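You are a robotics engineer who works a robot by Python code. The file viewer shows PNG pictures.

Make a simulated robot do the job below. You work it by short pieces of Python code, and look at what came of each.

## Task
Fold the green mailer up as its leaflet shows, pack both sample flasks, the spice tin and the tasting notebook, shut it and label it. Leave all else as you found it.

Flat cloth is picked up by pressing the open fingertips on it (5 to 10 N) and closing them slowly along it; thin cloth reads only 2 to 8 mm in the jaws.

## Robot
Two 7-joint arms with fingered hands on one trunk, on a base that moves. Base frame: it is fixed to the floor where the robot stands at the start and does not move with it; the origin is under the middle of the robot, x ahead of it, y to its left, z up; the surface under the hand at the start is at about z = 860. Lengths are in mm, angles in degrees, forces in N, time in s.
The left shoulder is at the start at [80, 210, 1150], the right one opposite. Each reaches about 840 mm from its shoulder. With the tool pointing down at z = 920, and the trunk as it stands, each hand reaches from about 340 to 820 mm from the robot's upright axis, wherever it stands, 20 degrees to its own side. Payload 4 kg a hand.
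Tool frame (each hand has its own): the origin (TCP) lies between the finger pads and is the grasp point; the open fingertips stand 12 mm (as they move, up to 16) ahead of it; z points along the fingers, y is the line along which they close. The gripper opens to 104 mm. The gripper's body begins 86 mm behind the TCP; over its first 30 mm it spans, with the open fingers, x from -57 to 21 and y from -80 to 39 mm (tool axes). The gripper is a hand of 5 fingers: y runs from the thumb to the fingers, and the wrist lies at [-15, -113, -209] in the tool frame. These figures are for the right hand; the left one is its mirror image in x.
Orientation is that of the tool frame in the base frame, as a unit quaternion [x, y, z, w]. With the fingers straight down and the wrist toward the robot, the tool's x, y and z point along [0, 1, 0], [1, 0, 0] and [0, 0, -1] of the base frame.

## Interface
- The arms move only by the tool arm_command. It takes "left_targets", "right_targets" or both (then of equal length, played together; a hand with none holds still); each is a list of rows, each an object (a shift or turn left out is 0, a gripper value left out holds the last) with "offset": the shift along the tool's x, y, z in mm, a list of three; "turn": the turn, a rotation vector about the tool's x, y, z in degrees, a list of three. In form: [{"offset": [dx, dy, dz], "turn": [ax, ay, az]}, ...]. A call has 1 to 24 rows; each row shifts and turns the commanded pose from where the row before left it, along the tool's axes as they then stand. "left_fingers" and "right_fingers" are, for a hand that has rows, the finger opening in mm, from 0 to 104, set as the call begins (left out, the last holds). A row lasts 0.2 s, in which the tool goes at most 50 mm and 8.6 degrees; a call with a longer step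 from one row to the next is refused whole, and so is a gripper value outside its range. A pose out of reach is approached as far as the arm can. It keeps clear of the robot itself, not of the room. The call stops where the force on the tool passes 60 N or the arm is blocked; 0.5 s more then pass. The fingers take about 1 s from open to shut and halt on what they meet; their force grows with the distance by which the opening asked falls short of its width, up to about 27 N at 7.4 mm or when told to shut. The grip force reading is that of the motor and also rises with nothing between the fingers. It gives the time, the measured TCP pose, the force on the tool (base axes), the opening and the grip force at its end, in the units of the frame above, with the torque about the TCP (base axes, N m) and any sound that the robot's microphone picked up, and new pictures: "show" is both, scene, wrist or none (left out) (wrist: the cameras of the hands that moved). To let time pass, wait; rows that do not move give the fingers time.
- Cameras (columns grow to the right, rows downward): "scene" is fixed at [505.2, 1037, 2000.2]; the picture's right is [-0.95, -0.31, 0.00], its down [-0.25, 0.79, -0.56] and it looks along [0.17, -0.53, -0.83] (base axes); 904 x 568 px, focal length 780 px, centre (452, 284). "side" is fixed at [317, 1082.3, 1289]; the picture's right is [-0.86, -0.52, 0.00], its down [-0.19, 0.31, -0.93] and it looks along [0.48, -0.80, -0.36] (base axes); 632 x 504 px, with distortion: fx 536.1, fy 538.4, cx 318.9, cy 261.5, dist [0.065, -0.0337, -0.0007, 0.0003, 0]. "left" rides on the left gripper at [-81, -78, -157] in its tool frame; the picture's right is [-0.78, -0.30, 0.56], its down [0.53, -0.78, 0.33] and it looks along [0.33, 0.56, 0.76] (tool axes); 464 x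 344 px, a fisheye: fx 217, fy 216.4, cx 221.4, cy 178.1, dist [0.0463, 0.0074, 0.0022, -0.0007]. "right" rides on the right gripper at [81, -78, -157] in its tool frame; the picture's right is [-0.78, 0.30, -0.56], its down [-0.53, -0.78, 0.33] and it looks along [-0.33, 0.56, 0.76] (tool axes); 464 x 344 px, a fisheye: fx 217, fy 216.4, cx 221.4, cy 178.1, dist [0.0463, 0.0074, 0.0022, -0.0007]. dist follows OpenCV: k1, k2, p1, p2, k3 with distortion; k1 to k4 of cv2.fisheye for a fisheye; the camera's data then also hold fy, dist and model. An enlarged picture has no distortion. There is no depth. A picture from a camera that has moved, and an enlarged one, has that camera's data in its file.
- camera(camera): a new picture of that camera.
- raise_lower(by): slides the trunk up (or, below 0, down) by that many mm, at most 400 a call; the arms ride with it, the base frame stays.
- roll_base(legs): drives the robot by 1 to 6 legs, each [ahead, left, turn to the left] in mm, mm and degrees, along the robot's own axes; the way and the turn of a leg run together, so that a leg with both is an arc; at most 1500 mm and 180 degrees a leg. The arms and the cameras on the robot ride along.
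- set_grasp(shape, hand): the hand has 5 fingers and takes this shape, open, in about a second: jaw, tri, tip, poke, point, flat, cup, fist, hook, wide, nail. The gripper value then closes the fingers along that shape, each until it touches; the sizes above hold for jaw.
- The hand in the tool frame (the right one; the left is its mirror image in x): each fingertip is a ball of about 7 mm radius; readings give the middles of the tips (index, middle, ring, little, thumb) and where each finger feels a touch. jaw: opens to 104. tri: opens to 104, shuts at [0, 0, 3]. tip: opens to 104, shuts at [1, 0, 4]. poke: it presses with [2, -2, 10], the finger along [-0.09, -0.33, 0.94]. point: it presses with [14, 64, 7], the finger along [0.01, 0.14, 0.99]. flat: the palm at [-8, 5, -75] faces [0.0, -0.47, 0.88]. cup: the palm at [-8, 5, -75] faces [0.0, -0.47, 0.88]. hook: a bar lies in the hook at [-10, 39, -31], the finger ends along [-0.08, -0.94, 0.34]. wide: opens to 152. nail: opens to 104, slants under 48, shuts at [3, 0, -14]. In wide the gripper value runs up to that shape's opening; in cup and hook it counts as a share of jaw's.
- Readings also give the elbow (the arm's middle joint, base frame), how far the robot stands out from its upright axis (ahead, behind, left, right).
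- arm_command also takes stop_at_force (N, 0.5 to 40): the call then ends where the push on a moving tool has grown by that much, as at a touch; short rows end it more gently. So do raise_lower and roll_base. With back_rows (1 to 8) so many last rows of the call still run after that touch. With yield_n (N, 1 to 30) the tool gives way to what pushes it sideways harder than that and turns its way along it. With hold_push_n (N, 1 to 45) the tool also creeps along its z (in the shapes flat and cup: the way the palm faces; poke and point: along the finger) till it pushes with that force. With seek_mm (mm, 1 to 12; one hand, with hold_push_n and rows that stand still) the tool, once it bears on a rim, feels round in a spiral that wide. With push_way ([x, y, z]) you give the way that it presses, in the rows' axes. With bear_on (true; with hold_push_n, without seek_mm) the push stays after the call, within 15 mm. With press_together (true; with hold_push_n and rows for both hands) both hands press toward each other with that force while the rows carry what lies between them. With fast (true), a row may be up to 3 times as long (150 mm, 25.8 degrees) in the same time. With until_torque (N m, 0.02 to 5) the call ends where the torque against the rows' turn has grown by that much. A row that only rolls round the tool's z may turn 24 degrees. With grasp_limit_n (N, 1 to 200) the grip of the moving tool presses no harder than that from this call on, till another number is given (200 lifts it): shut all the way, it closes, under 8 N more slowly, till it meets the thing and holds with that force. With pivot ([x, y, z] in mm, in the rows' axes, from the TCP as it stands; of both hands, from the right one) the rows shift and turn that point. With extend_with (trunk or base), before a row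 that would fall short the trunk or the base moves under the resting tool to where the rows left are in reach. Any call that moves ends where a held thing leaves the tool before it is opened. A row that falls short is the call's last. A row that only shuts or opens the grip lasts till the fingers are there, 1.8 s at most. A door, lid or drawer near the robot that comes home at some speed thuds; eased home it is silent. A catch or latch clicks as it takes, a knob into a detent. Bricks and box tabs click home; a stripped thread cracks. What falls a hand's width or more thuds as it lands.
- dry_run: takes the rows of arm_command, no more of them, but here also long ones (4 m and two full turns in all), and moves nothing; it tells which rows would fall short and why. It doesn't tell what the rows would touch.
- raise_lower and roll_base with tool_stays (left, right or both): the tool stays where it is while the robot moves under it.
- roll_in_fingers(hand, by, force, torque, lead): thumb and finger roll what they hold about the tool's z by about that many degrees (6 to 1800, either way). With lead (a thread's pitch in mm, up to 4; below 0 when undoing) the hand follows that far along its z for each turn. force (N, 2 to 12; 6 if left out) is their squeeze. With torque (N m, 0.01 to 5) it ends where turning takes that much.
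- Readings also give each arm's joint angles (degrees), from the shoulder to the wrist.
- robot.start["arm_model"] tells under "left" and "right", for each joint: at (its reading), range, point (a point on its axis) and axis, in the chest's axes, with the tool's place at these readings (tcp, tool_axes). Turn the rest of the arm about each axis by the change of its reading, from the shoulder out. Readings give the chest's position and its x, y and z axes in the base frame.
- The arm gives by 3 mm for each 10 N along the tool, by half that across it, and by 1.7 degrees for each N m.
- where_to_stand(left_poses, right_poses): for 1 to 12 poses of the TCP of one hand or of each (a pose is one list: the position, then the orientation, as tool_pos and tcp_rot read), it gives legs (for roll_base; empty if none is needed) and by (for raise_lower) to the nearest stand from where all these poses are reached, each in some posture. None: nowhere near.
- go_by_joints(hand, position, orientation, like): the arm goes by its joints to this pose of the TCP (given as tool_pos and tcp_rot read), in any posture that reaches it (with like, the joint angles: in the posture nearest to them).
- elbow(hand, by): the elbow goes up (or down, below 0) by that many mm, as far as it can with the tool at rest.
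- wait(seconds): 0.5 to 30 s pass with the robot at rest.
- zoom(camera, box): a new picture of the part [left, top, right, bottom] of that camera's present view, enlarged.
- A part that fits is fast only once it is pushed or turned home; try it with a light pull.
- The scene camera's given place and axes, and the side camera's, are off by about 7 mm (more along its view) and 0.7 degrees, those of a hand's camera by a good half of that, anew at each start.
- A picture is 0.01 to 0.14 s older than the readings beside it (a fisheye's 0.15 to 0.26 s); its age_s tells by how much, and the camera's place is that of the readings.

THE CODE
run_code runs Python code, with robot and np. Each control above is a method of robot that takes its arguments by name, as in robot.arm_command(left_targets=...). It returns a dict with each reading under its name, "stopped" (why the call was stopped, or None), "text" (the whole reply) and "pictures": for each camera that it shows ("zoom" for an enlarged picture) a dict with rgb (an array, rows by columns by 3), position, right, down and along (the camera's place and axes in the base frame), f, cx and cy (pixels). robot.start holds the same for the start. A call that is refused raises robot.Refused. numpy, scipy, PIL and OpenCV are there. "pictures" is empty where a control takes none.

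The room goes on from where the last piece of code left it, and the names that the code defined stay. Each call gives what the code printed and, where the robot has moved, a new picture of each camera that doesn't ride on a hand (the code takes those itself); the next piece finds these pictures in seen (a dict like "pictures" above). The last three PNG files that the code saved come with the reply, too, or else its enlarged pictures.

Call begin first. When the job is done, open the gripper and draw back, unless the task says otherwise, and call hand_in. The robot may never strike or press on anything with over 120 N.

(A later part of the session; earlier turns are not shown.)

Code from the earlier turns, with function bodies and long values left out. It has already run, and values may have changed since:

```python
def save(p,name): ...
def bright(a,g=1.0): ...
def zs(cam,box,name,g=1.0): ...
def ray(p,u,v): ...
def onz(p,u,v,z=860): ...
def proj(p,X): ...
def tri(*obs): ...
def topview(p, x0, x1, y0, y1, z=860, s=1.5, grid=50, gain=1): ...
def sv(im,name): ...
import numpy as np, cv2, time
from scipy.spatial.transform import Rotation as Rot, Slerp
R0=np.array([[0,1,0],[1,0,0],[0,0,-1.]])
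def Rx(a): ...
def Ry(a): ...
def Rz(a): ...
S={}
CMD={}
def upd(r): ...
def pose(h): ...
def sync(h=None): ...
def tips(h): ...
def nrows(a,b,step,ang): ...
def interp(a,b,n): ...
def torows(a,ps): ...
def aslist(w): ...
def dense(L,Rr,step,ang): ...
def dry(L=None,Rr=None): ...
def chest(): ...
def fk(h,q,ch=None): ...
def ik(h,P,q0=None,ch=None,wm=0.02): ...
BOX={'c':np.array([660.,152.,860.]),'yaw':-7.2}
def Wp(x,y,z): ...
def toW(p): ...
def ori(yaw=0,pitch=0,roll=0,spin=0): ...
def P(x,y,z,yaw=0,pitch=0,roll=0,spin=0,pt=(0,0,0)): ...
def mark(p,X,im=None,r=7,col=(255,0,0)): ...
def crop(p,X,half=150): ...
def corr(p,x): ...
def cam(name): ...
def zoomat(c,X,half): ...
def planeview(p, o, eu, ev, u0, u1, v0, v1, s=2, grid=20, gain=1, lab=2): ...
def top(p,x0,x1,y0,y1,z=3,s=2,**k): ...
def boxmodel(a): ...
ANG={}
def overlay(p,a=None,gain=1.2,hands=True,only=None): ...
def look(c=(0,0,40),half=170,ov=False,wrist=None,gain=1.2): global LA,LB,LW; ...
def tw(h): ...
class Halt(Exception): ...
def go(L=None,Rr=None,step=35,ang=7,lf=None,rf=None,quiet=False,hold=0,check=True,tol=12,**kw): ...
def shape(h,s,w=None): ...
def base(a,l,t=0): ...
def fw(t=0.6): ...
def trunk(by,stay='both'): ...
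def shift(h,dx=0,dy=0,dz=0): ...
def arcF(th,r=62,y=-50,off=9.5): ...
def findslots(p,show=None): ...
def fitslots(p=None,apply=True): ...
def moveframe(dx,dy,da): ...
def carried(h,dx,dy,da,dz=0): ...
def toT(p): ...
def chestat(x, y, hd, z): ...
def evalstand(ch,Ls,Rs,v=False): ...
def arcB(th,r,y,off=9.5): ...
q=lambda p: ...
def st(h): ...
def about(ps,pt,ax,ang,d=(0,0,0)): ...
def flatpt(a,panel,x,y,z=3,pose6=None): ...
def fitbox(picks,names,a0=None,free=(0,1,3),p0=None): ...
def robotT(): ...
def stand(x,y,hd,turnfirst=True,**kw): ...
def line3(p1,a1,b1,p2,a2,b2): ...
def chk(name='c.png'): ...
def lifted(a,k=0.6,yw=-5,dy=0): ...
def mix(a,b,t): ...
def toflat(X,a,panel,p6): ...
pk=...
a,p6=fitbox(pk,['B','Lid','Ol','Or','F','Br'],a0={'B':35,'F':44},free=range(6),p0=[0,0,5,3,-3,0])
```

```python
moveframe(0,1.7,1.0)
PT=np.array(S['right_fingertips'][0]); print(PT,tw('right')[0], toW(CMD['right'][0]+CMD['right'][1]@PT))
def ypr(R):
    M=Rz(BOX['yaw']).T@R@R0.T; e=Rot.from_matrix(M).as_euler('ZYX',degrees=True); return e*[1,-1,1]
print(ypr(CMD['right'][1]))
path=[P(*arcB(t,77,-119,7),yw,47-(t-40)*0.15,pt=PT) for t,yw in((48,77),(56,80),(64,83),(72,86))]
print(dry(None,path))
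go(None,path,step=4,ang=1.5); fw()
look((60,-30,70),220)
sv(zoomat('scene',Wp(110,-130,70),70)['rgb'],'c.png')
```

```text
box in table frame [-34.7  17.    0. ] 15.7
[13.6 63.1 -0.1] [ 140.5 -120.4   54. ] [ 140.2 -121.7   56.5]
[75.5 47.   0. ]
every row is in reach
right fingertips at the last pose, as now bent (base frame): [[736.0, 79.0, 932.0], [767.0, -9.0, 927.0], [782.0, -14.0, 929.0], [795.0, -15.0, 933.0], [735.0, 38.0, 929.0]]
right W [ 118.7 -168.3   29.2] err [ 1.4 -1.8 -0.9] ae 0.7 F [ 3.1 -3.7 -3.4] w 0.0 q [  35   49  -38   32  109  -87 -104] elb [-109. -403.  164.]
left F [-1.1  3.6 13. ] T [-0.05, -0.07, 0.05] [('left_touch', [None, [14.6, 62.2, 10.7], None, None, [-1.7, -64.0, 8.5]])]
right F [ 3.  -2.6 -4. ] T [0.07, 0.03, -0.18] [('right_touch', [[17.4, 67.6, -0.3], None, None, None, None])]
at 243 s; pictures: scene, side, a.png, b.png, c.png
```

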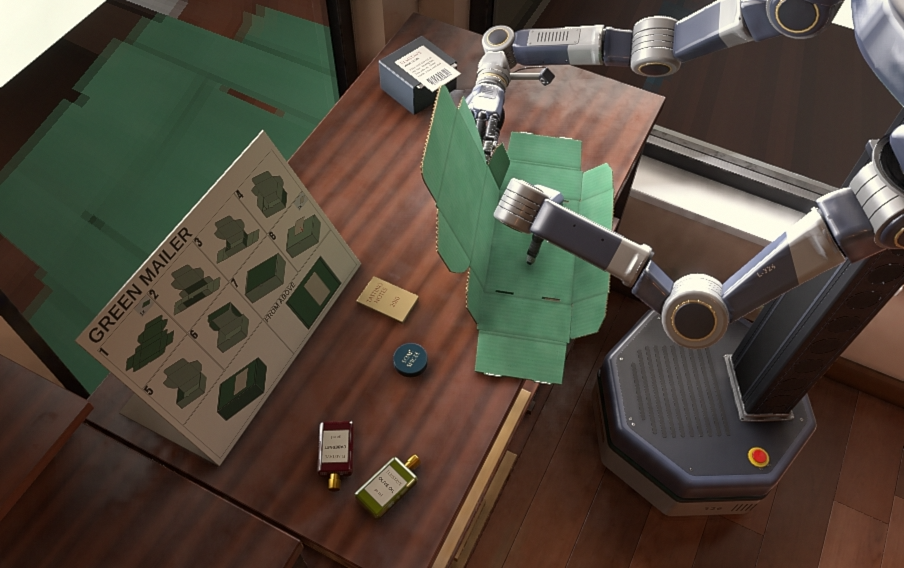

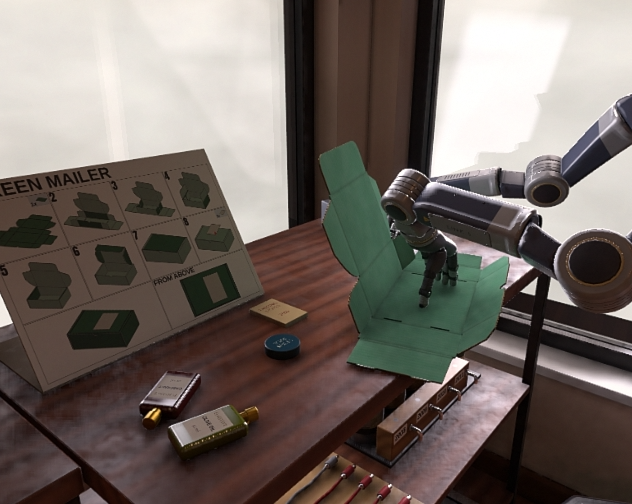

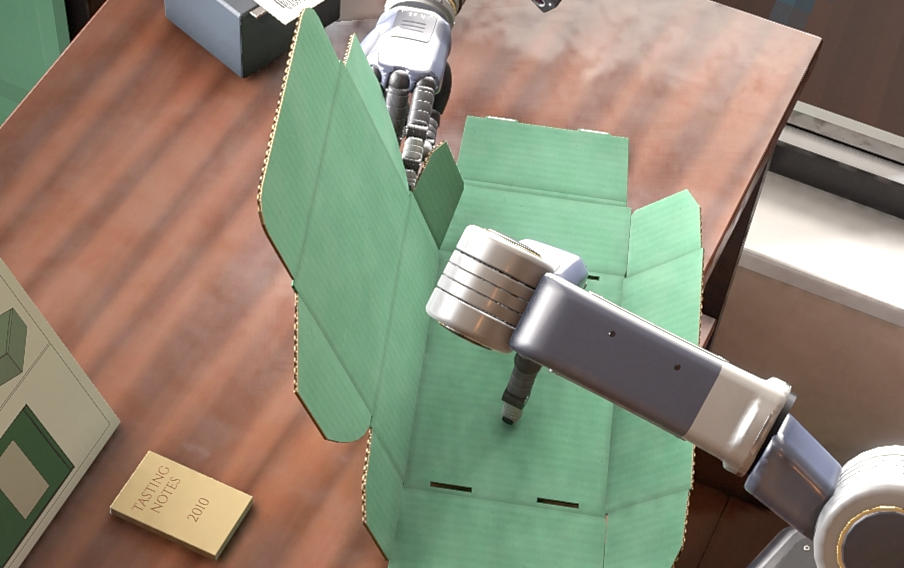

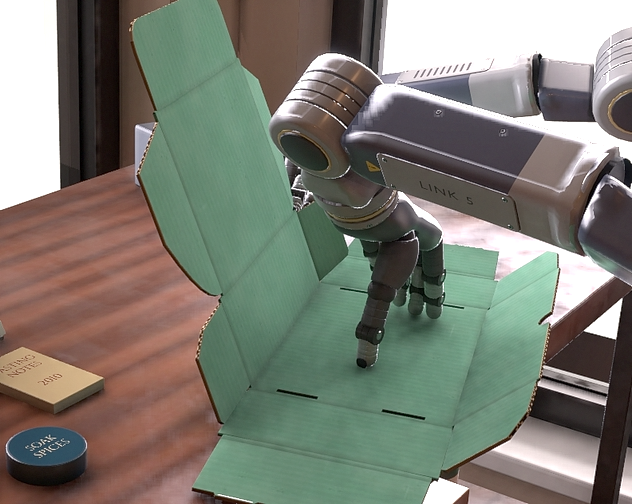

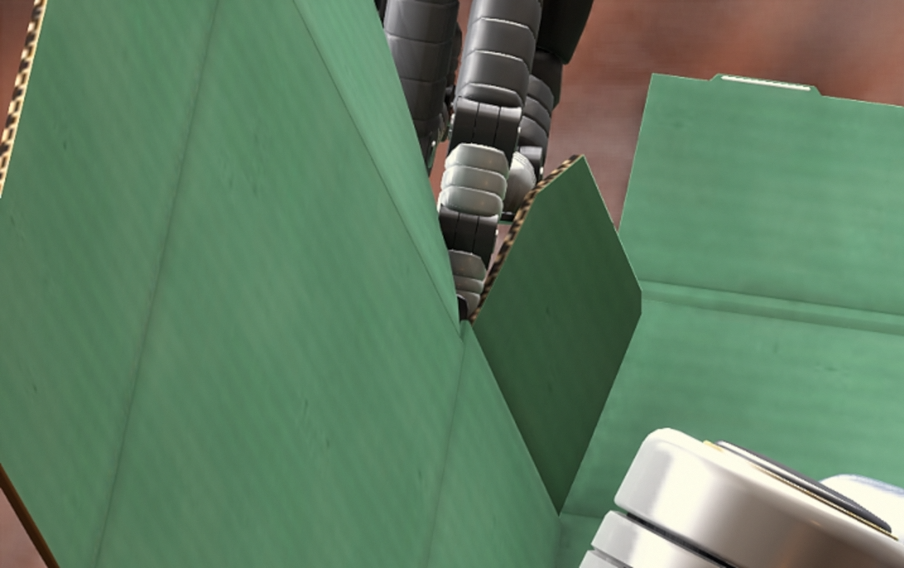

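```python
path=[P(*arcB(t,76,-119,7),yw,42,pt=PT) for t,yw in((80,89),(86,92),(92,94))]
go(None,path,step=4,ang=1.5); fw()
sv(zoomat('side',Wp(40,-30,110),220)['rgb'],'c.png')
path=[P(*arcB(t,76,-119,7),yw,42,pt=PT) for t,yw in((80,89),(70,86),(60,83))]
go(None,path,step=5,ang=2); fw()
go(None,P(*arcB(52,76,-150,12),80,42,pt=PT),step=6); fw()
look((60,-30,70),220)
```

```text
right W [ 100.8 -166.7   34.4] err [ 3.1 -1.9 -1. ] ae 0.6 F [ 3.5 -4.9 -4.6] w 96.4 q [  33   52  -39   28  109  -94 -106] elb [ -95. -393.  174.]
left F [-0.8  3.8 10.4] T [0.06, -0.06, -0.02] [('left_touch', [None, [11.7, 61.8, 12.0], None, None, [-3.4, -63.6, 7.7]])]
right F [ 3.  -5.2 -3.7] T [0.1, -0.01, -0.16] [('right_touch', [[19.4, 67.1, 4.0], None, None, None, None])]
right W [ 128.2 -166.4   21.2] err [-0.1  0.7 -0.3] ae 0.4 F [ 0.1 -0.6 -1.2] w 95.9 q [  34   50  -39   30  110  -84 -105] elb [-104. -399.  168.]
left F [0.1 0.1 7.7] T [0.03, -0.06, 0.01] [('left_touch', [None, [8.6, 60.7, 12.0], None, None, [-2.7, -63.1, 7.3]])]
right F [-0.2 -1.9 -0.7] T [0.09, -0.02, 0.03] [('right_touch', [[8.5, 67.9, -15.8], None, None, None, [23.7, 32.9, -29.1]])]
right W [ 138.3 -199.3   11.3] err [ 0.3 -0.8 -0.4] ae 0.3 F [ 0.4 -0.3 -0.4] w 0.0 q [  36   51  -38   24  110  -85 -108] elb [-100. -403.  170.]
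left F [2.2 1.1 9. ] T [0.09, -0.03, 0.0] [('left_touch', [None, [8.4, 62.6, 12.6], None, None, [-5.0, -63.2, 8.4]])]
right F [ 0.3 -0.1  0. ] T [0.02, 0.02, 0.03] []
at 258 s; pictures: scene, side, c.png, a.png, b.png
```

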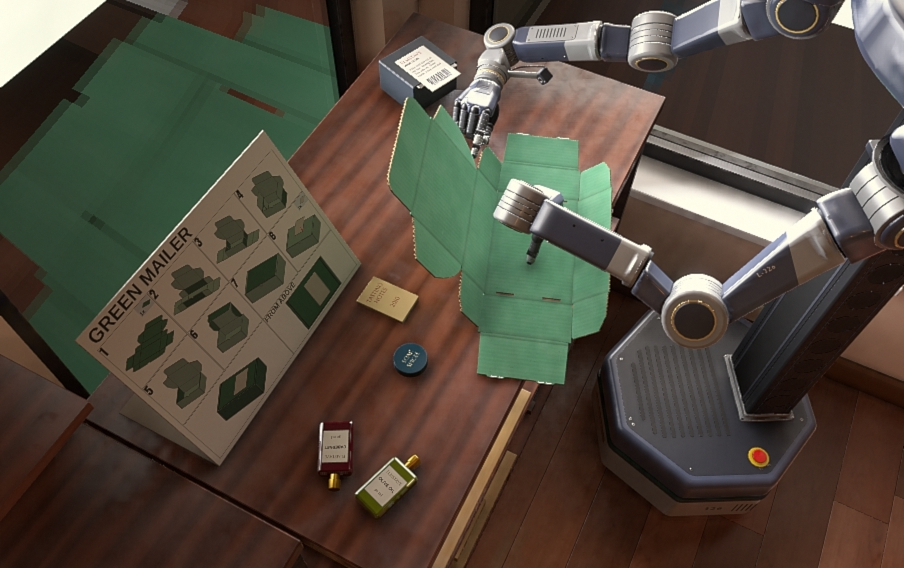

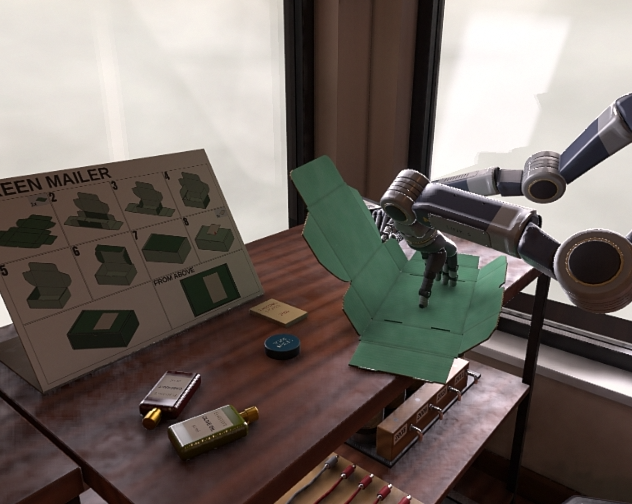

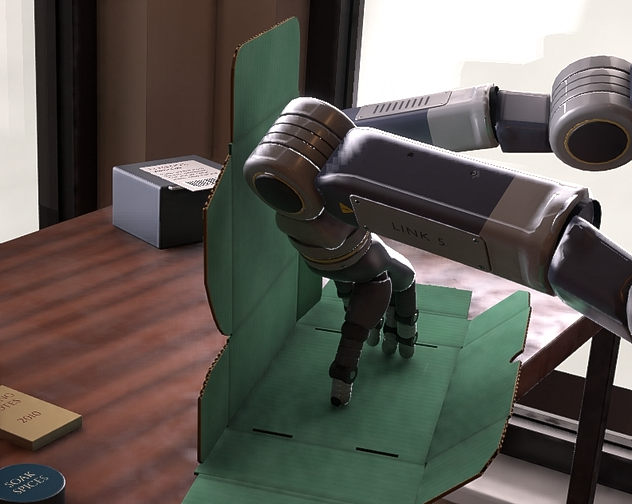

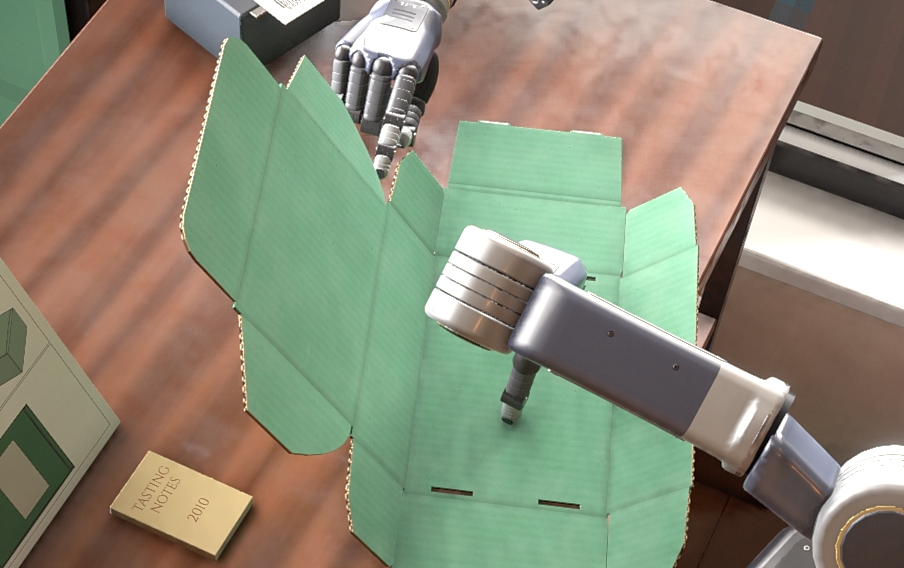

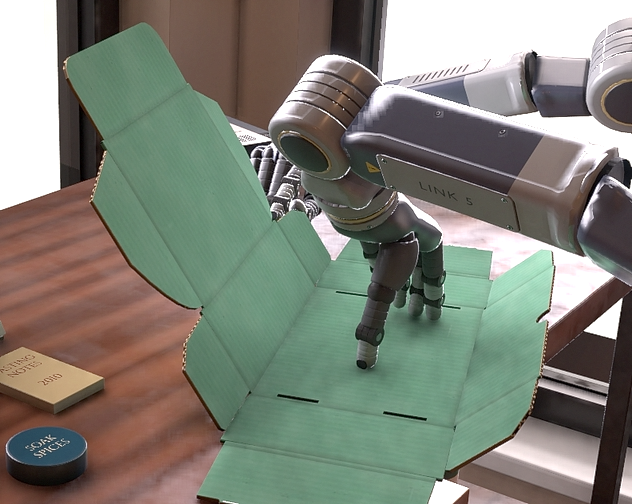

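```python
go(None,P(140,-250,90,75,35,pt=PT),step=15)
go(shift('left',dz=50),step=10)
go([P(-70,30,140,-50,10),P(-150,50,150,-15,28)])
shape('left','tri',34)
fitslots()
ANG.update(F=37,B=58,Br=8)
look((30,-30,70),230,ov=True)
```

```text
right W [ 139.9 -302.    52.6] err [ 0.2  1.4 -1.1] ae 0.1 F [-0.2  1.1  0.6] w 0.0 q [ 48  55 -41  32 105 -89 -99] elb [-102. -455.  189.]
left W [-16.3 -16.2  59. ] err [-1.6 -1.8  0. ] ae 0.2 F [ 0.2  0.5 -0.5] w 101.8 q [  6  54 -45  61  74 -96 -77] elb [-323.  156.  186.]
left W [-149.3   51.3  149.8] err [ 0.7  1.3 -0.2] ae 0.1 F [0.6 0.6 0.5] w 101.8 q [ 33 -26 -39 144  15 -64 -31] elb [-594. -108.  108.]
left tri [[-9.9, 23.8, 3.8], [9.5, 24.2, 4.0], [25.0, -7.3, -54.4], [36.3, -7.7, -61.7], [0.7, -25.4, 4.4]] 33.8
slots [[  44.3 -108.9]
 [  37.7  115.2]
 [ -36.7 -111. ]
 [ -43.3  113. ]]
shift [0.5 2.1 1.7] res [-0.1 -0.   0.   0.2  0.  -0.3  0.1  0.1]
box in table frame [-34.8  19.1   0. ] 17.4
at 271 s; pictures: scene, side, a.png, b.png
```

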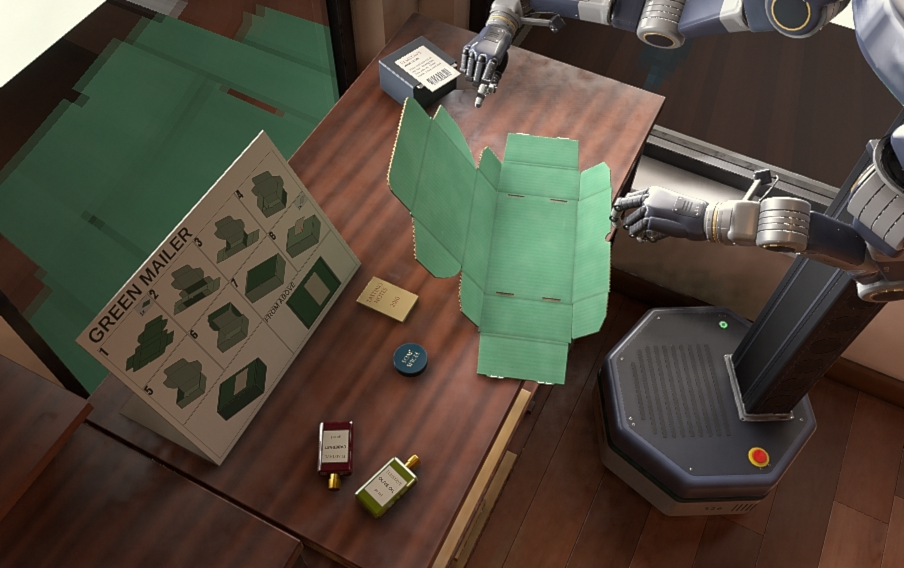

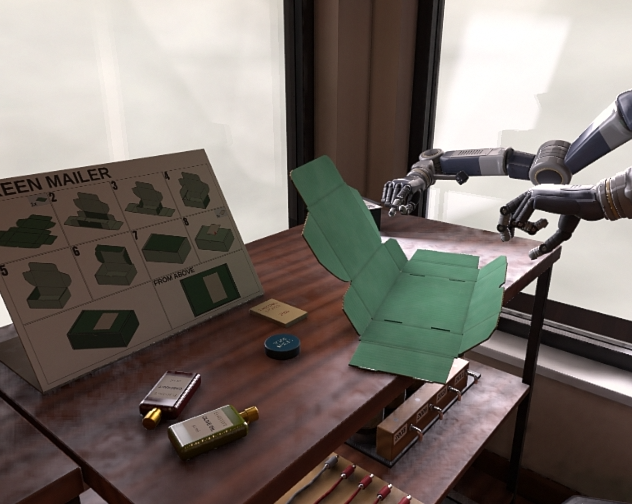

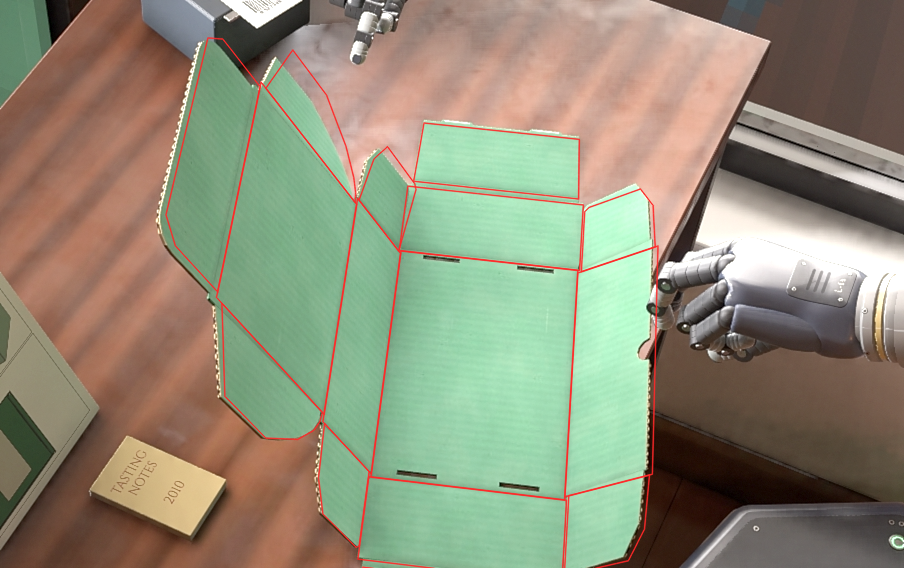

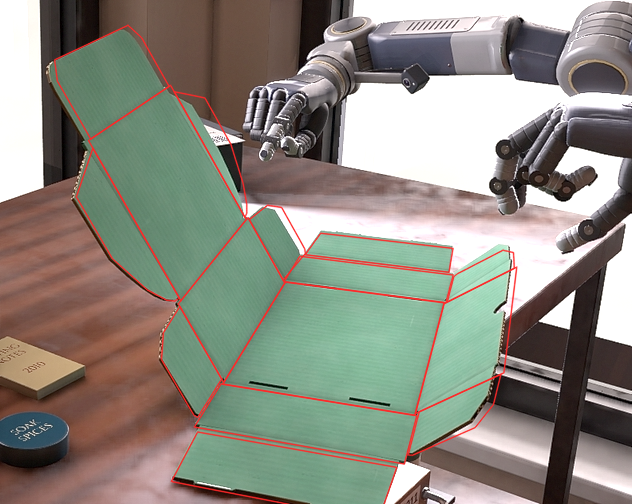

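```python
ANG.update(F=41,B=57,Br=0,Dr=-12)
shape('left','jaw',66)
go([P(-80,0,130,-20,10),P(-30,-45,60,-22,1),P(-30,-45,22,-22,1)])
go(P(-30,-45,8,-22,1),step=2.5,hold=2); fw(); print(tw('left'))
PT=np.array([13.4,61.5,0.8])
go(None,[P(*arcB(54,72,-170,16),82,42,pt=PT)],step=15)
go(None,[P(*arcB(56,70,-112,16),84,45,pt=PT)],step=6); fw()
look((40,-60,70),200)
sv(zoomat('scene',Wp(110,-130,70),70)['rgb'],'c.png')
```

```text
left jaw [[-6.6, 40.1, 3.3], [11.3, 40.6, 3.8], [27.1, 40.8, -0.3], [42.7, 42.1, -12.1], [-0.1, -41.1, 3.4]] 66.5
left W [-29.5 -44.2  22. ] err [0.5 0.8 0. ] ae 0.2 F [ 0.1  0.7 -0.6] w 66.5 q [ 10  29 -55  96  13 -75  18] elb [-411.  111.  101.]
left W [-32.1 -46.9  14.3] err [-2.1 -1.9  6.3] ae 0.3 F [-0.   0.4 12.7] w 65.3 q [ 10  28 -55  95  13 -74  18] elb [-418.  107.  103.]
left F [ 2.4  0.7 13.4] T [0.19, 0.57, -0.04] [('left_touch', [None, None, None, None, [-3.1, -46.7, 11.5]])]
right F [ 0.4  0.1 -1.3] T [-0.02, -0.03, 0.0] []
[[  2.8 -67.7  11.7]
 [ 10.  -51.3  11.2]
 [ 16.1 -36.7  15.3]
 [ 23.1 -22.7  27.1]
 [-70.1 -31.7  11.1]]
right W [ 139.1 -217.    11. ] err [0.5 0.6 1.2] ae 0.5 F [-0.4 -0.9  0.1] w 0.0 q [  30   60  -35    6  110  -92 -117] elb [ -68. -384.  204.]
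right W [ 137.6 -158.7    9.5] err [-0.  -1.5  1.8] ae 0.3 F [-0.9 -1.8 -2.2] w 0.0 q [  23   60  -31    3  111  -91 -119] elb [ -68. -351.  204.]
left F [ 0.5  2.1 14.1] T [0.18, 0.48, -0.06] [('left_touch', [None, [8.9, 39.9, 11.5], None, None, [-3.7, -45.8, 10.6]])]
right F [-0.9 -1.2 -1.8] T [0.0, -0.11, 0.04] [('right_touch', [[13.4, 65.3, -22.1], None, None, None, None])]
at 285 s; pictures: scene, side, a.png, b.png, c.png
```

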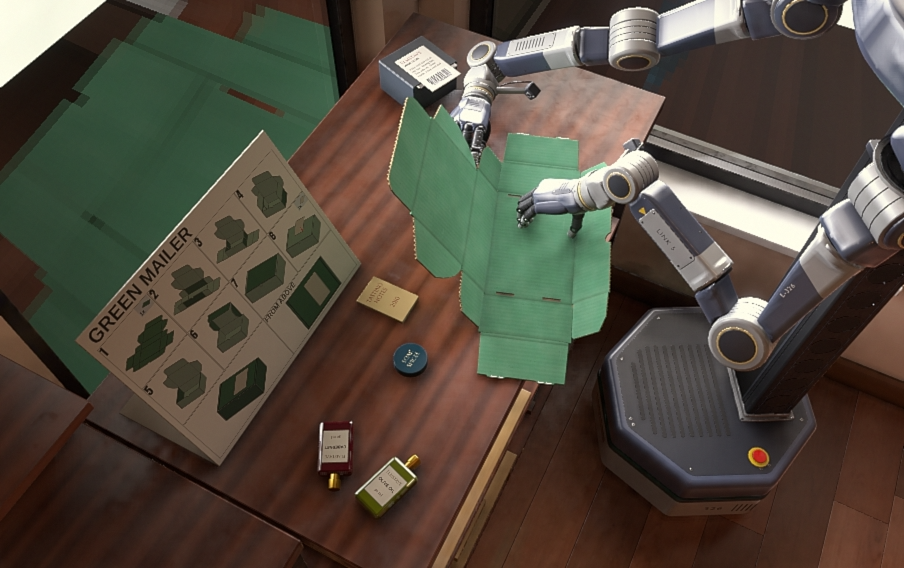

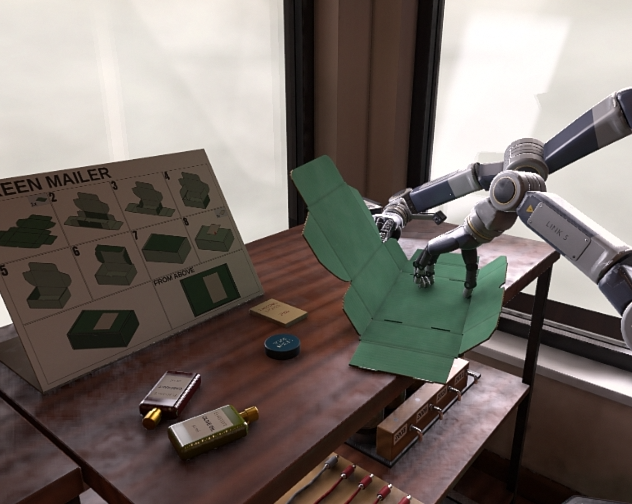

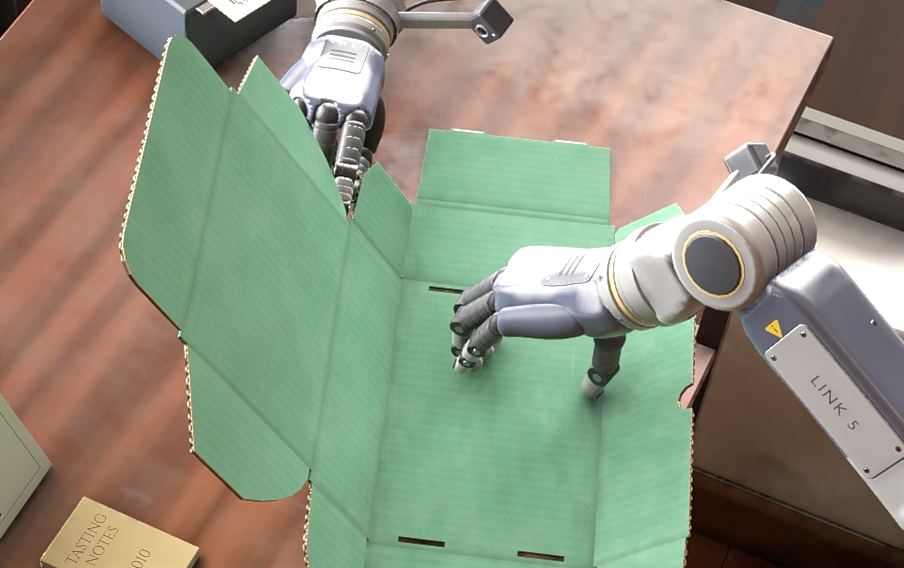

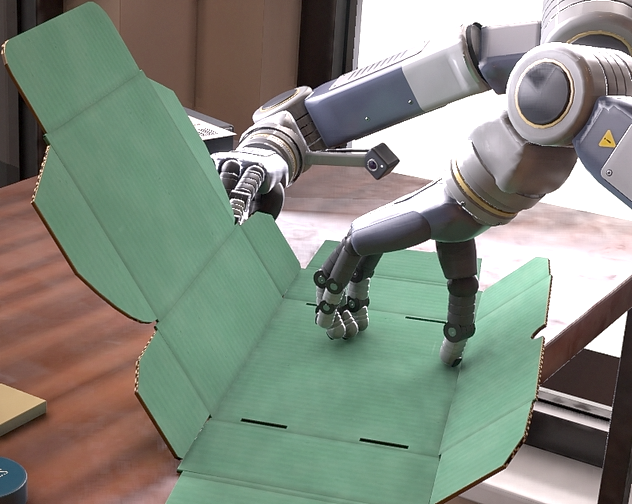

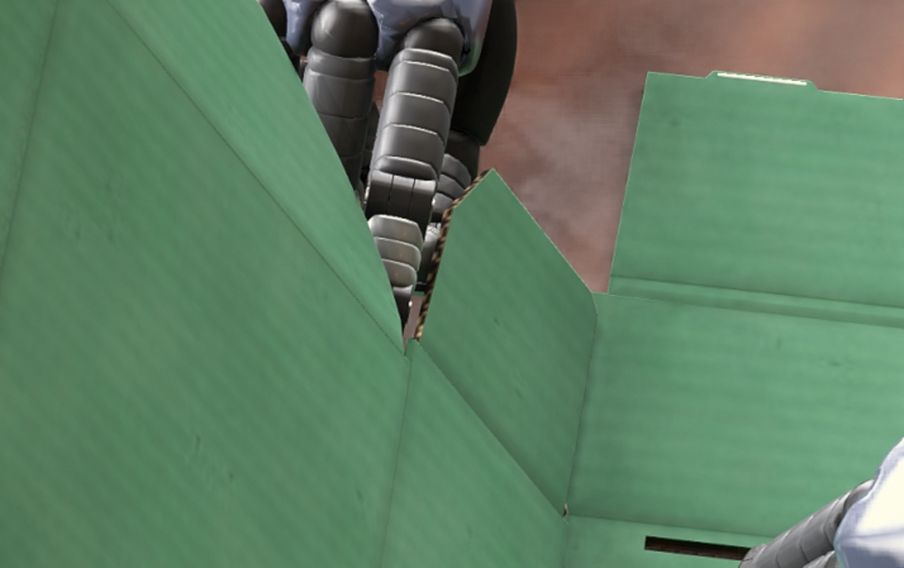

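```python
go(P(-27,-45,8,-22,-1.5),step=2,ang=1); fw()
path=[P(*arcB(t,66,y,o),yw,45,pt=PT) for t,y,o,yw in((62,-112,15,85),(70,-110,13,87),(80,-108,11,90),(90,-106,10,93),(100,-106,9.5,95))]
go(None,path,step=4,ang=1.5); fw()
look((20,-60,110),220)
sv(zoomat('scene',Wp(70,-130,70),70)['rgb'],'c.png')
```

```text
left W [-26.6 -46.4  15.6] err [ 0.4 -1.4  7.6] ae 1.4 F [ 1.5 -1.4 10.6] w 55.9 q [ 10  30 -56  94  14 -75  19] elb [-406.  111.  108.]
left F [-1.2 -0.5 11.5] T [-0.11, -0.39, -0.03] [('left_touch', [[-10.7, 41.3, 12.5], [8.4, 37.3, 11.3], None, None, [-4.4, -41.9, 11.9]])]
right F [-1.4 -0.7 -0.9] T [-0.01, -0.08, 0.01] [('right_touch', [[13.0, 67.3, -21.6], None, None, None, None])]
right W [  93.4 -147.6   25.7] err [1.9 1.1 0.5] ae 0.4 F [ 2.7 -0.8 -1.4] w 0.0 q [  27   55  -39   18  112  -96 -112] elb [ -84. -374.  189.]
left F [-1.4  1.6 12. ] T [-0.05, -0.37, 0.05] [('left_touch', [[-10.1, 46.4, 10.7], [8.7, 38.4, 11.3], None, None, [-3.9, -46.0, 12.3]])]
right F [3.1 0.1 1. ] T [-0.0, 0.1, -0.08] [('right_touch', [[19.6, 64.8, -4.2], None, None, None, [24.0, 30.4, -24.5]])]
at 290 s; pictures: scene, side, a.png, b.png, c.png
```

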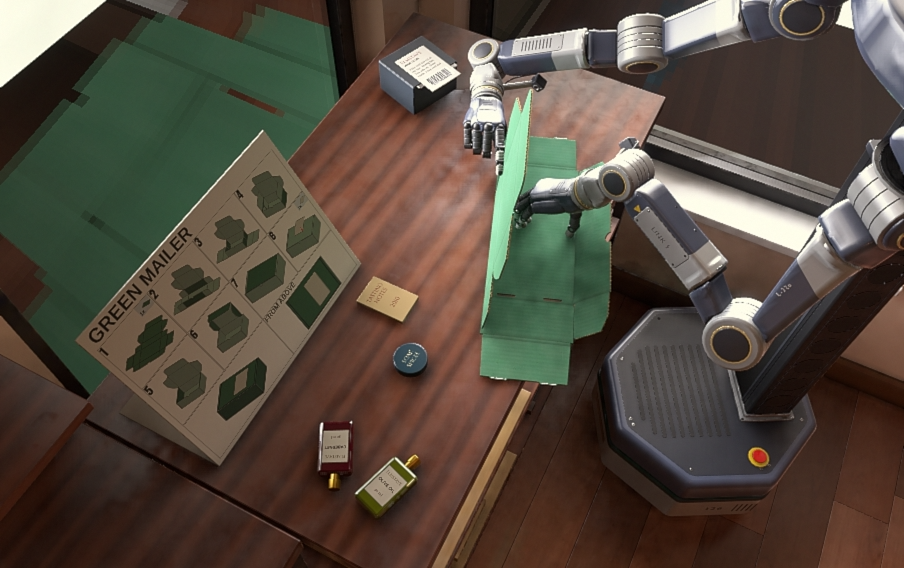

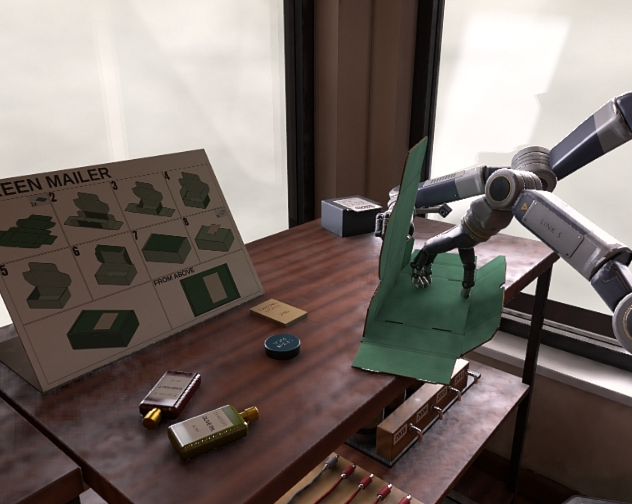

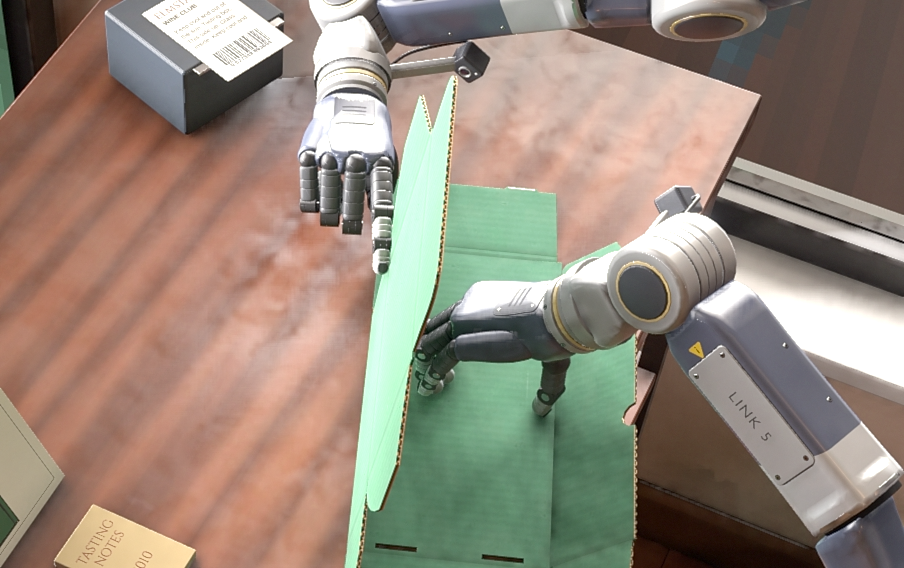

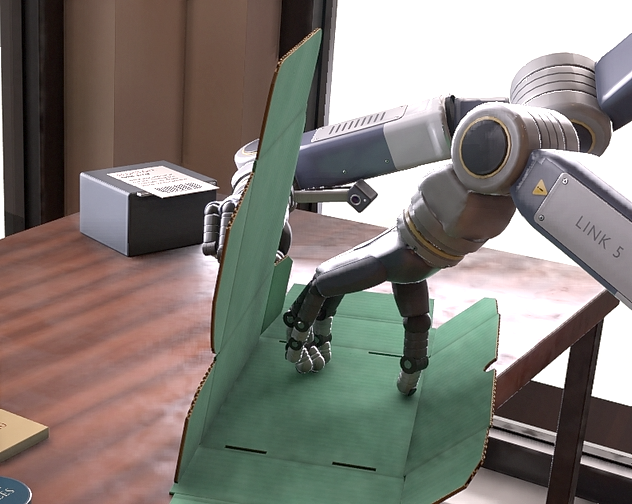

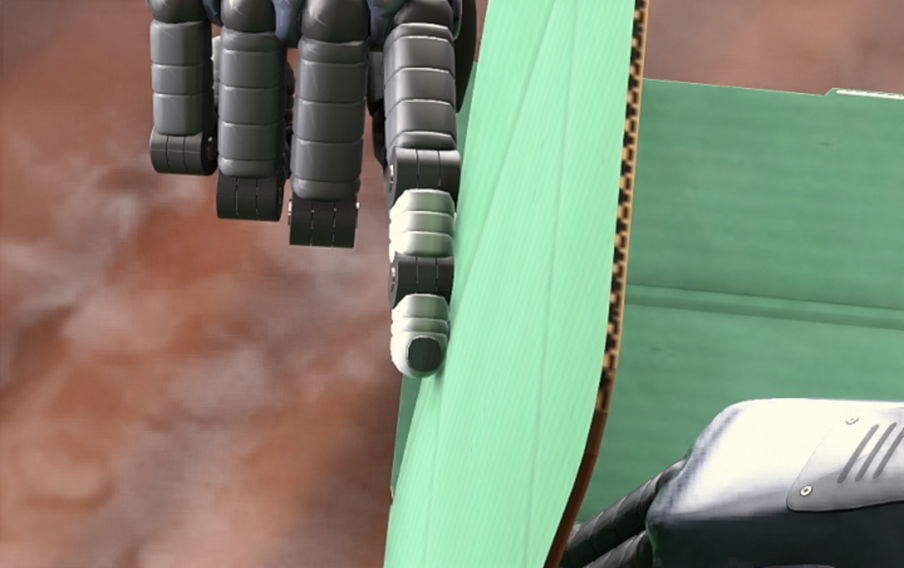

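```python
path=[P(*arcB(t,65,y,o),yw,45,pt=PT) for t,y,o,yw in((108,-103,9,96),(115,-101,9,96),(122,-100,9,96))]
go(None,path,step=4,ang=1.5); fw()
C1=zoomat('side',Wp(20,-30,130),220); 
path=[P(*arcB(t,65,y,o),yw,45,pt=PT) for t,y,o,yw in((110,-101,9,96),(95,-103,10,95),(82,-106,12,92))]
go(None,path,step=5,ang=2); fw()
fitslots()
ANG.update(B=90)
look((30,-30,120),230,ov=True)
sv(overlay(C1,dict(ANG,B=120)),'c.png')
```

```text
right W [  71.7 -145.1   21.5] err [ 4.1 -2.7  3. ] ae 0.4 F [11.4 -3.2  2.3] w 95.9 q [  30   50  -39   26  110  -96 -109] elb [-101. -385.  166.]
left F [-5.8  3.5 16.2] T [-0.23, -0.61, 0.06] [('left_touch', [[-10.0, 42.4, 12.0], [7.5, 43.2, 11.7], [33.7, 42.4, -71.8], None, [-4.1, -44.9, 12.1]])]
right F [11.2 -3.9  4.2] T [-0.02, 0.35, 0.25] [('right_touch', [None, None, None, None, [23.6, 6.9, -24.0]])]
right W [ 113.7 -150.7   22.9] err [ 1.4 -1.1  1.6] ae 0.1 F [ 0.9 -0.8  0.3] w 95.9 q [  23   59  -36    7  112  -96 -116] elb [ -71. -359.  203.]
left F [ 1.3 -1.1 11.7] T [-0.1, -0.48, 0.01] [('left_touch', [None, [9.4, 41.3, 12.5], None, None, None])]
right F [-0.3 -0.6 -0.2] T [0.03, -0.02, 0.01] []
slots [[ 38.3 114.1]
 [-42.7 113. ]]
shift [-0.7  1.4  0.8] res [-0. -0.  0.  0.]
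box in table frame [-35.9  20.3   0. ] 18.1
at 296 s; pictures: scene, side, a.png, b.png, c.png
```

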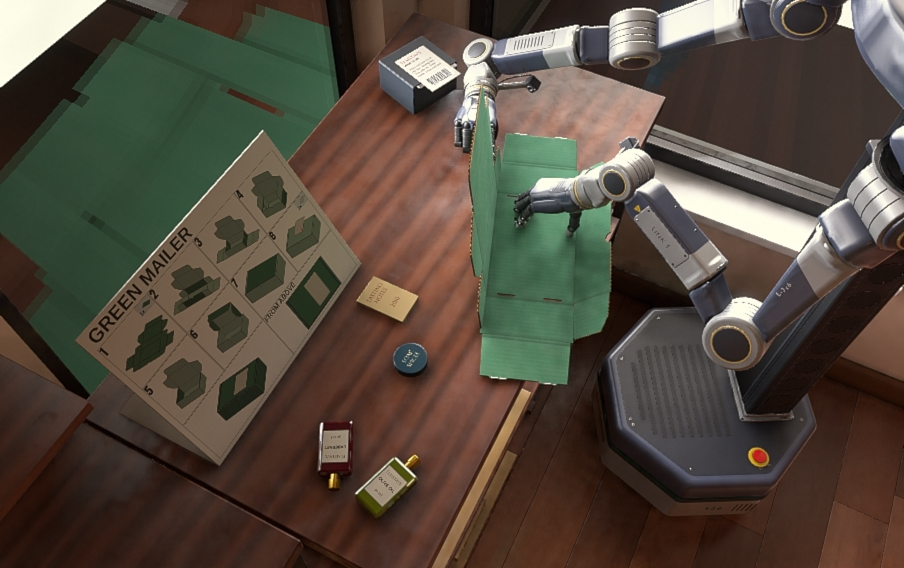

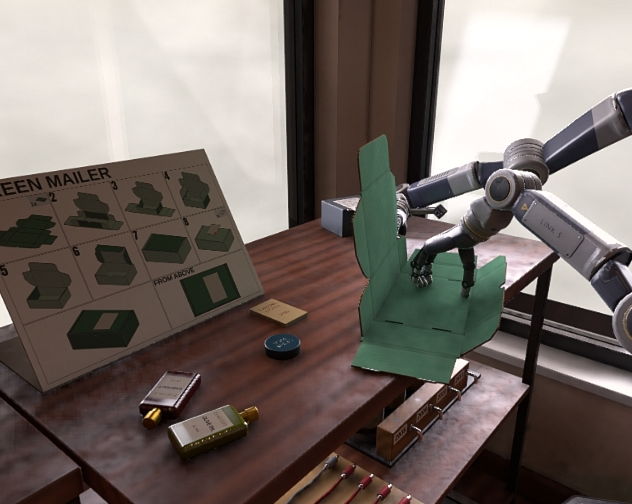

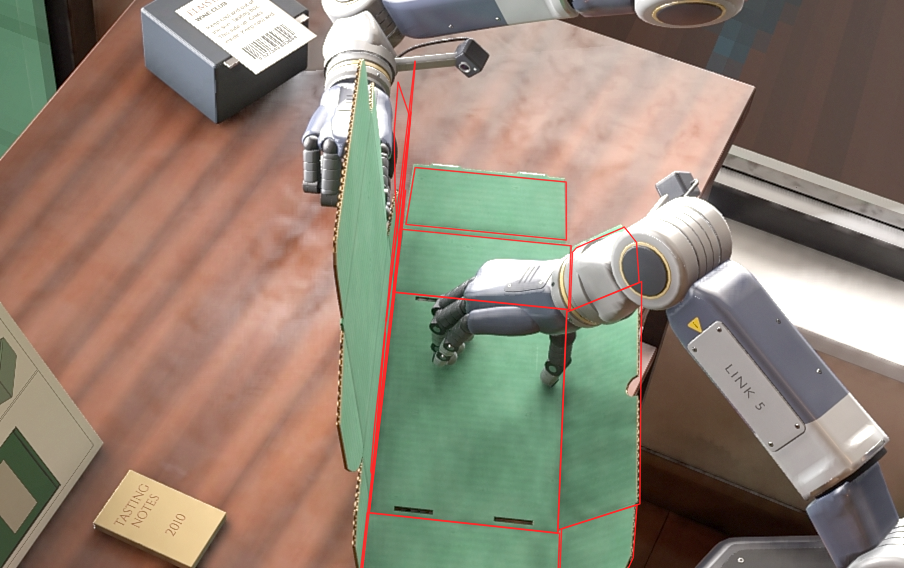

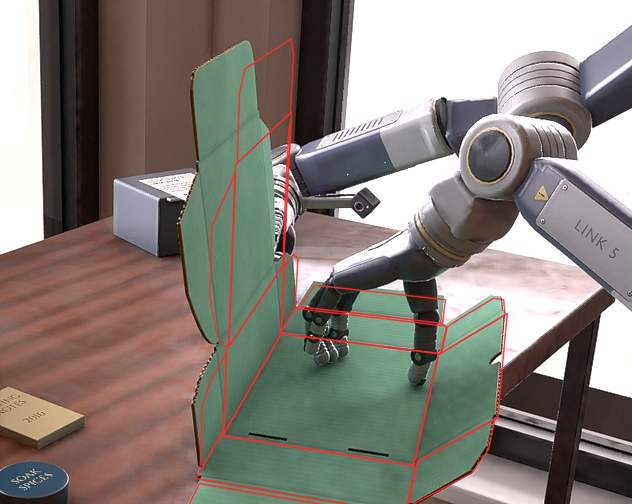

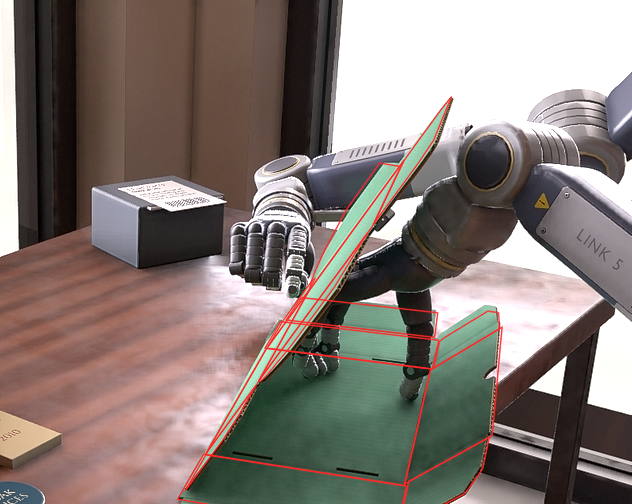

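```python
ANG.update(B=82)
go(shift('left',dx=-5,dz=50),step=12)
shape('left','point')
PTL=np.array(S['left_fingertips'][0])
go([P(-5,-65,70,-10,10,pt=PTL),P(-5,-65,22,-10,10,pt=PTL)],step=15)
go(P(-5,-65,5,-10,10,pt=PTL),step=2.5,hold=2); fw(); print(tw('left'))
look((0,-50,60),160,ov=True)
```

```text
left W [-35.1 -46.1  58.3] err [-3.2 -0.1  0.3] ae 0.3 F [-1.  -0.8 -0.7] w 65.3 q [  8  35 -53  99  17 -84  21] elb [-388.  117.  117.]
left point [[-13.7, 63.3, -0.2], [9.9, -6.9, -57.9], [25.7, -10.2, -62.1], [36.4, -9.0, -67.2], [-17.9, 31.1, -26.9]] 0.0
left W [-65.9 -44.4  12.2] err [-2.  -3.7  1.4] ae 0.1 F [ 0.4  0.6 -0.6] w 0.0 q [ 15  11 -61 106 -13 -70  30] elb [-492.   56.   74.]
left W [-63.9 -41.9  -3.6] err [ 0.1 -1.2  2.6] ae 0.8 F [-0.7  0.2  2.8] w 0.0 q [ 16   8 -61 104 -15 -65  29] elb [-500.   48.   72.]
left F [-1.7  0.7  4.7] T [-0.09, -0.23, -0.01] [('left_touch', [[-14.2, 62.4, 5.6], None, None, None, None])]
right F [-0.5 -0.   1.3] T [0.0, 0.0, 0.01] []
[[ -4.8 -66.3   8.6]
 [-79.2 -29.2  52.2]
 [-80.5 -12.9  55.6]
 [-78.4  -2.4  60.8]
 [-41.6 -64.1  28.9]]
at 305 s; pictures: scene, side, a.png, b.png
```

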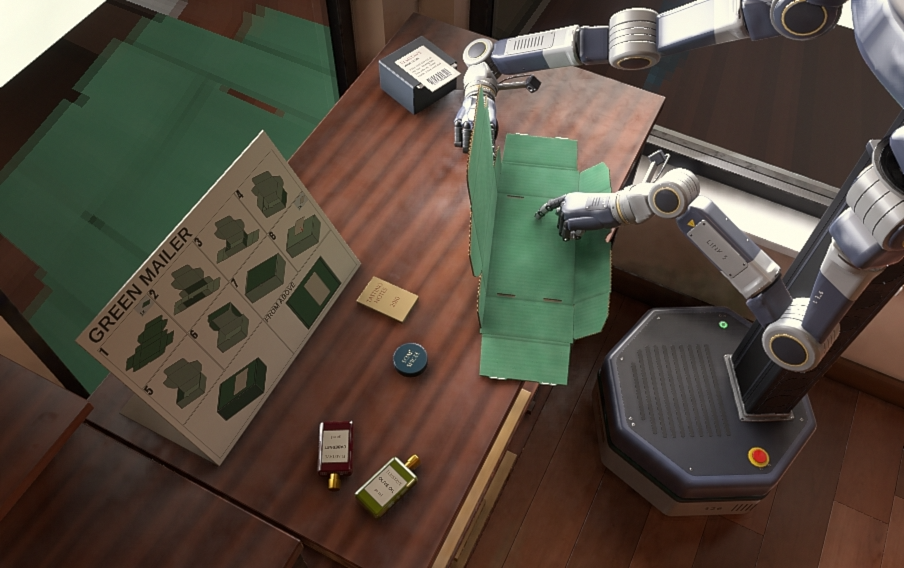

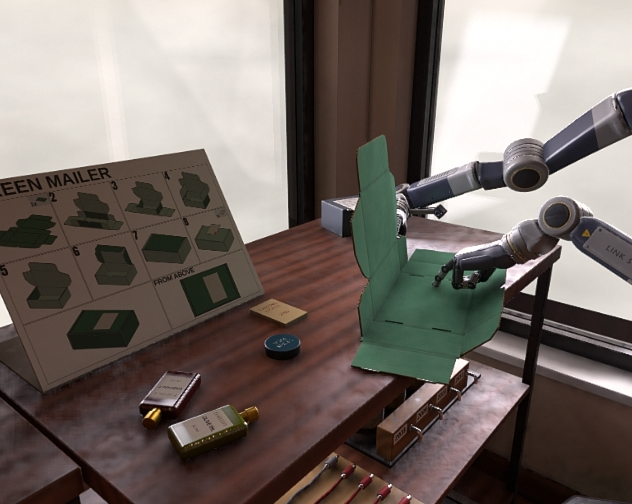

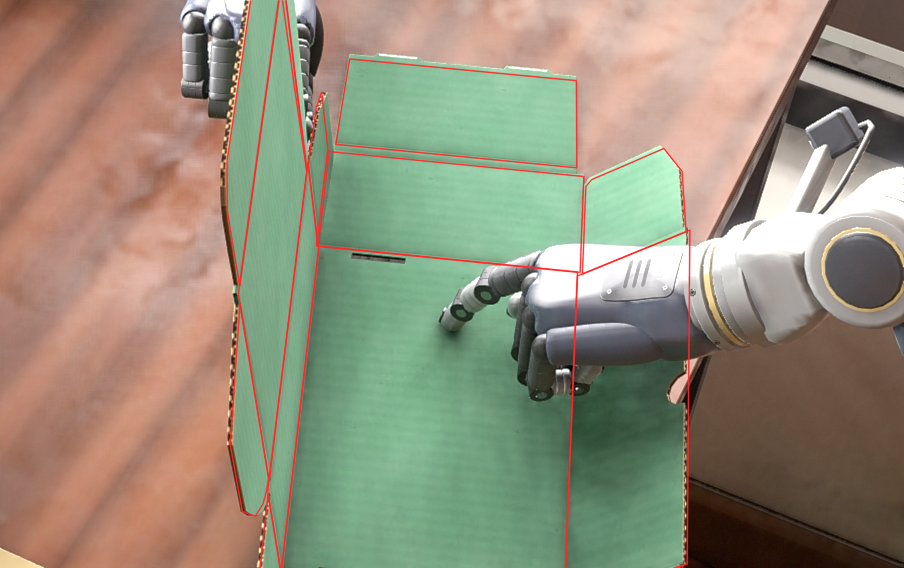

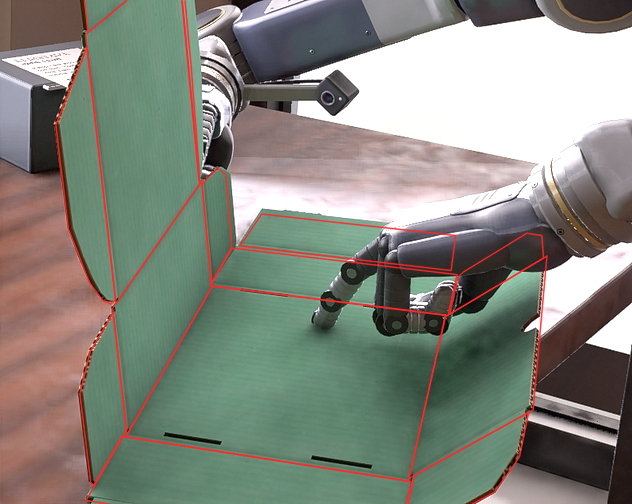

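```python
go(P(-5,-65,0,-10,10,pt=PTL),step=2.5,hold=1); fw(); print(tw('left')[0])
def backpush(t,y=-100,k=0.7):
    p=P(*arcB(t,65,y,9),95,37,pt=PT); c=p[0]+p[1]@PT
    Rm=Rot.from_rotvec(Rz(BOX['yaw'])@np.array([0,-1,0.])*np.radians(max(0,t-92)*k)).as_matrix()
    R=Rm@p[1]; return (c-R@PT,R)
path=[backpush(t) for t in (90,100,110,118,125,132)]
print(dry(None,path))
go(None,path,step=4,ang=2); fw(3)
C1=zoomat('side',Wp(20,-30,130),220); sv(overlay(C1,dict(ANG,B=130)),'c.png')
go(None,[backpush(t) for t in (120,105,92,82)],step=5,ang=3); fw(2)
fitslots()
ANG.update(B=90)
look((30,-30,120),230,ov=True)
```

```text
left W [-64.9 -43.5  -5.6] err [-0.9 -2.8  5.6] ae 1.6 F [-2.5 -0.1  8.7] w 0.0 q [ 17   7 -61 104 -16 -63  28] elb [-505.   43.   69.]
left F [-1.9  0.2  7.9] T [-0.22, -0.51, -0.01] [('left_touch', [[-13.7, 61.9, 4.5], None, None, None, None])]
right F [-0.8  0.6  0.1] T [0.01, -0.0, -0.01] []
[ -7.1 -68.1   8.1]
every row is in reach
right fingertips at the last pose, as now bent (base frame): [[669.0, 94.0, 917.0], [711.0, 13.0, 935.0], [724.0, 11.0, 944.0], [733.0, 12.0, 953.0], [676.0, 53.0, 918.0]]
right W [  74.1 -148.9   34.3] err [ 1.7 -0.7  2.3] ae 0.2 F [ 4.  -0.2  2. ] w 0.0 q [  42   39  -43   57   99  -84 -119] elb [-149. -417.  126.]
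left F [-0.8 -0.4  9.1] T [-0.25, -0.51, -0.04] [('left_touch', [[-13.8, 61.3, 3.7], None, None, None, None])]
right F [ 2.5 -1.   1.1] T [-0.01, 0.07, 0.0] [('right_touch', [None, None, None, None, [24.0, 8.5, -26.2]])]
right W [ 111.7 -147.9   28.8] err [-0.4  0.3  0.6] ae 0.2 F [ 0.2 -0.6 -0.1] w 0.0 q [  24   60  -39   14  107  -94 -111] elb [ -63. -353.  208.]
left F [-1.8  0.2  9.8] T [-0.28, -0.57, -0.01] [('left_touch', [[-13.3, 62.0, 4.5], None, None, None, None])]
right F [ 0.1 -0.3  0.1] T [0.01, -0.04, 0.02] []
slots [[ 40.7 112.2]
 [-40.3 112.5]]
shift [-0.3  0.1 -0.2] res [-0.  0.  0. -0.]
box in table frame [-36.2  20.3   0. ] 17.9
at 320 s; pictures: scene, side, c.png, a.png, b.png
```

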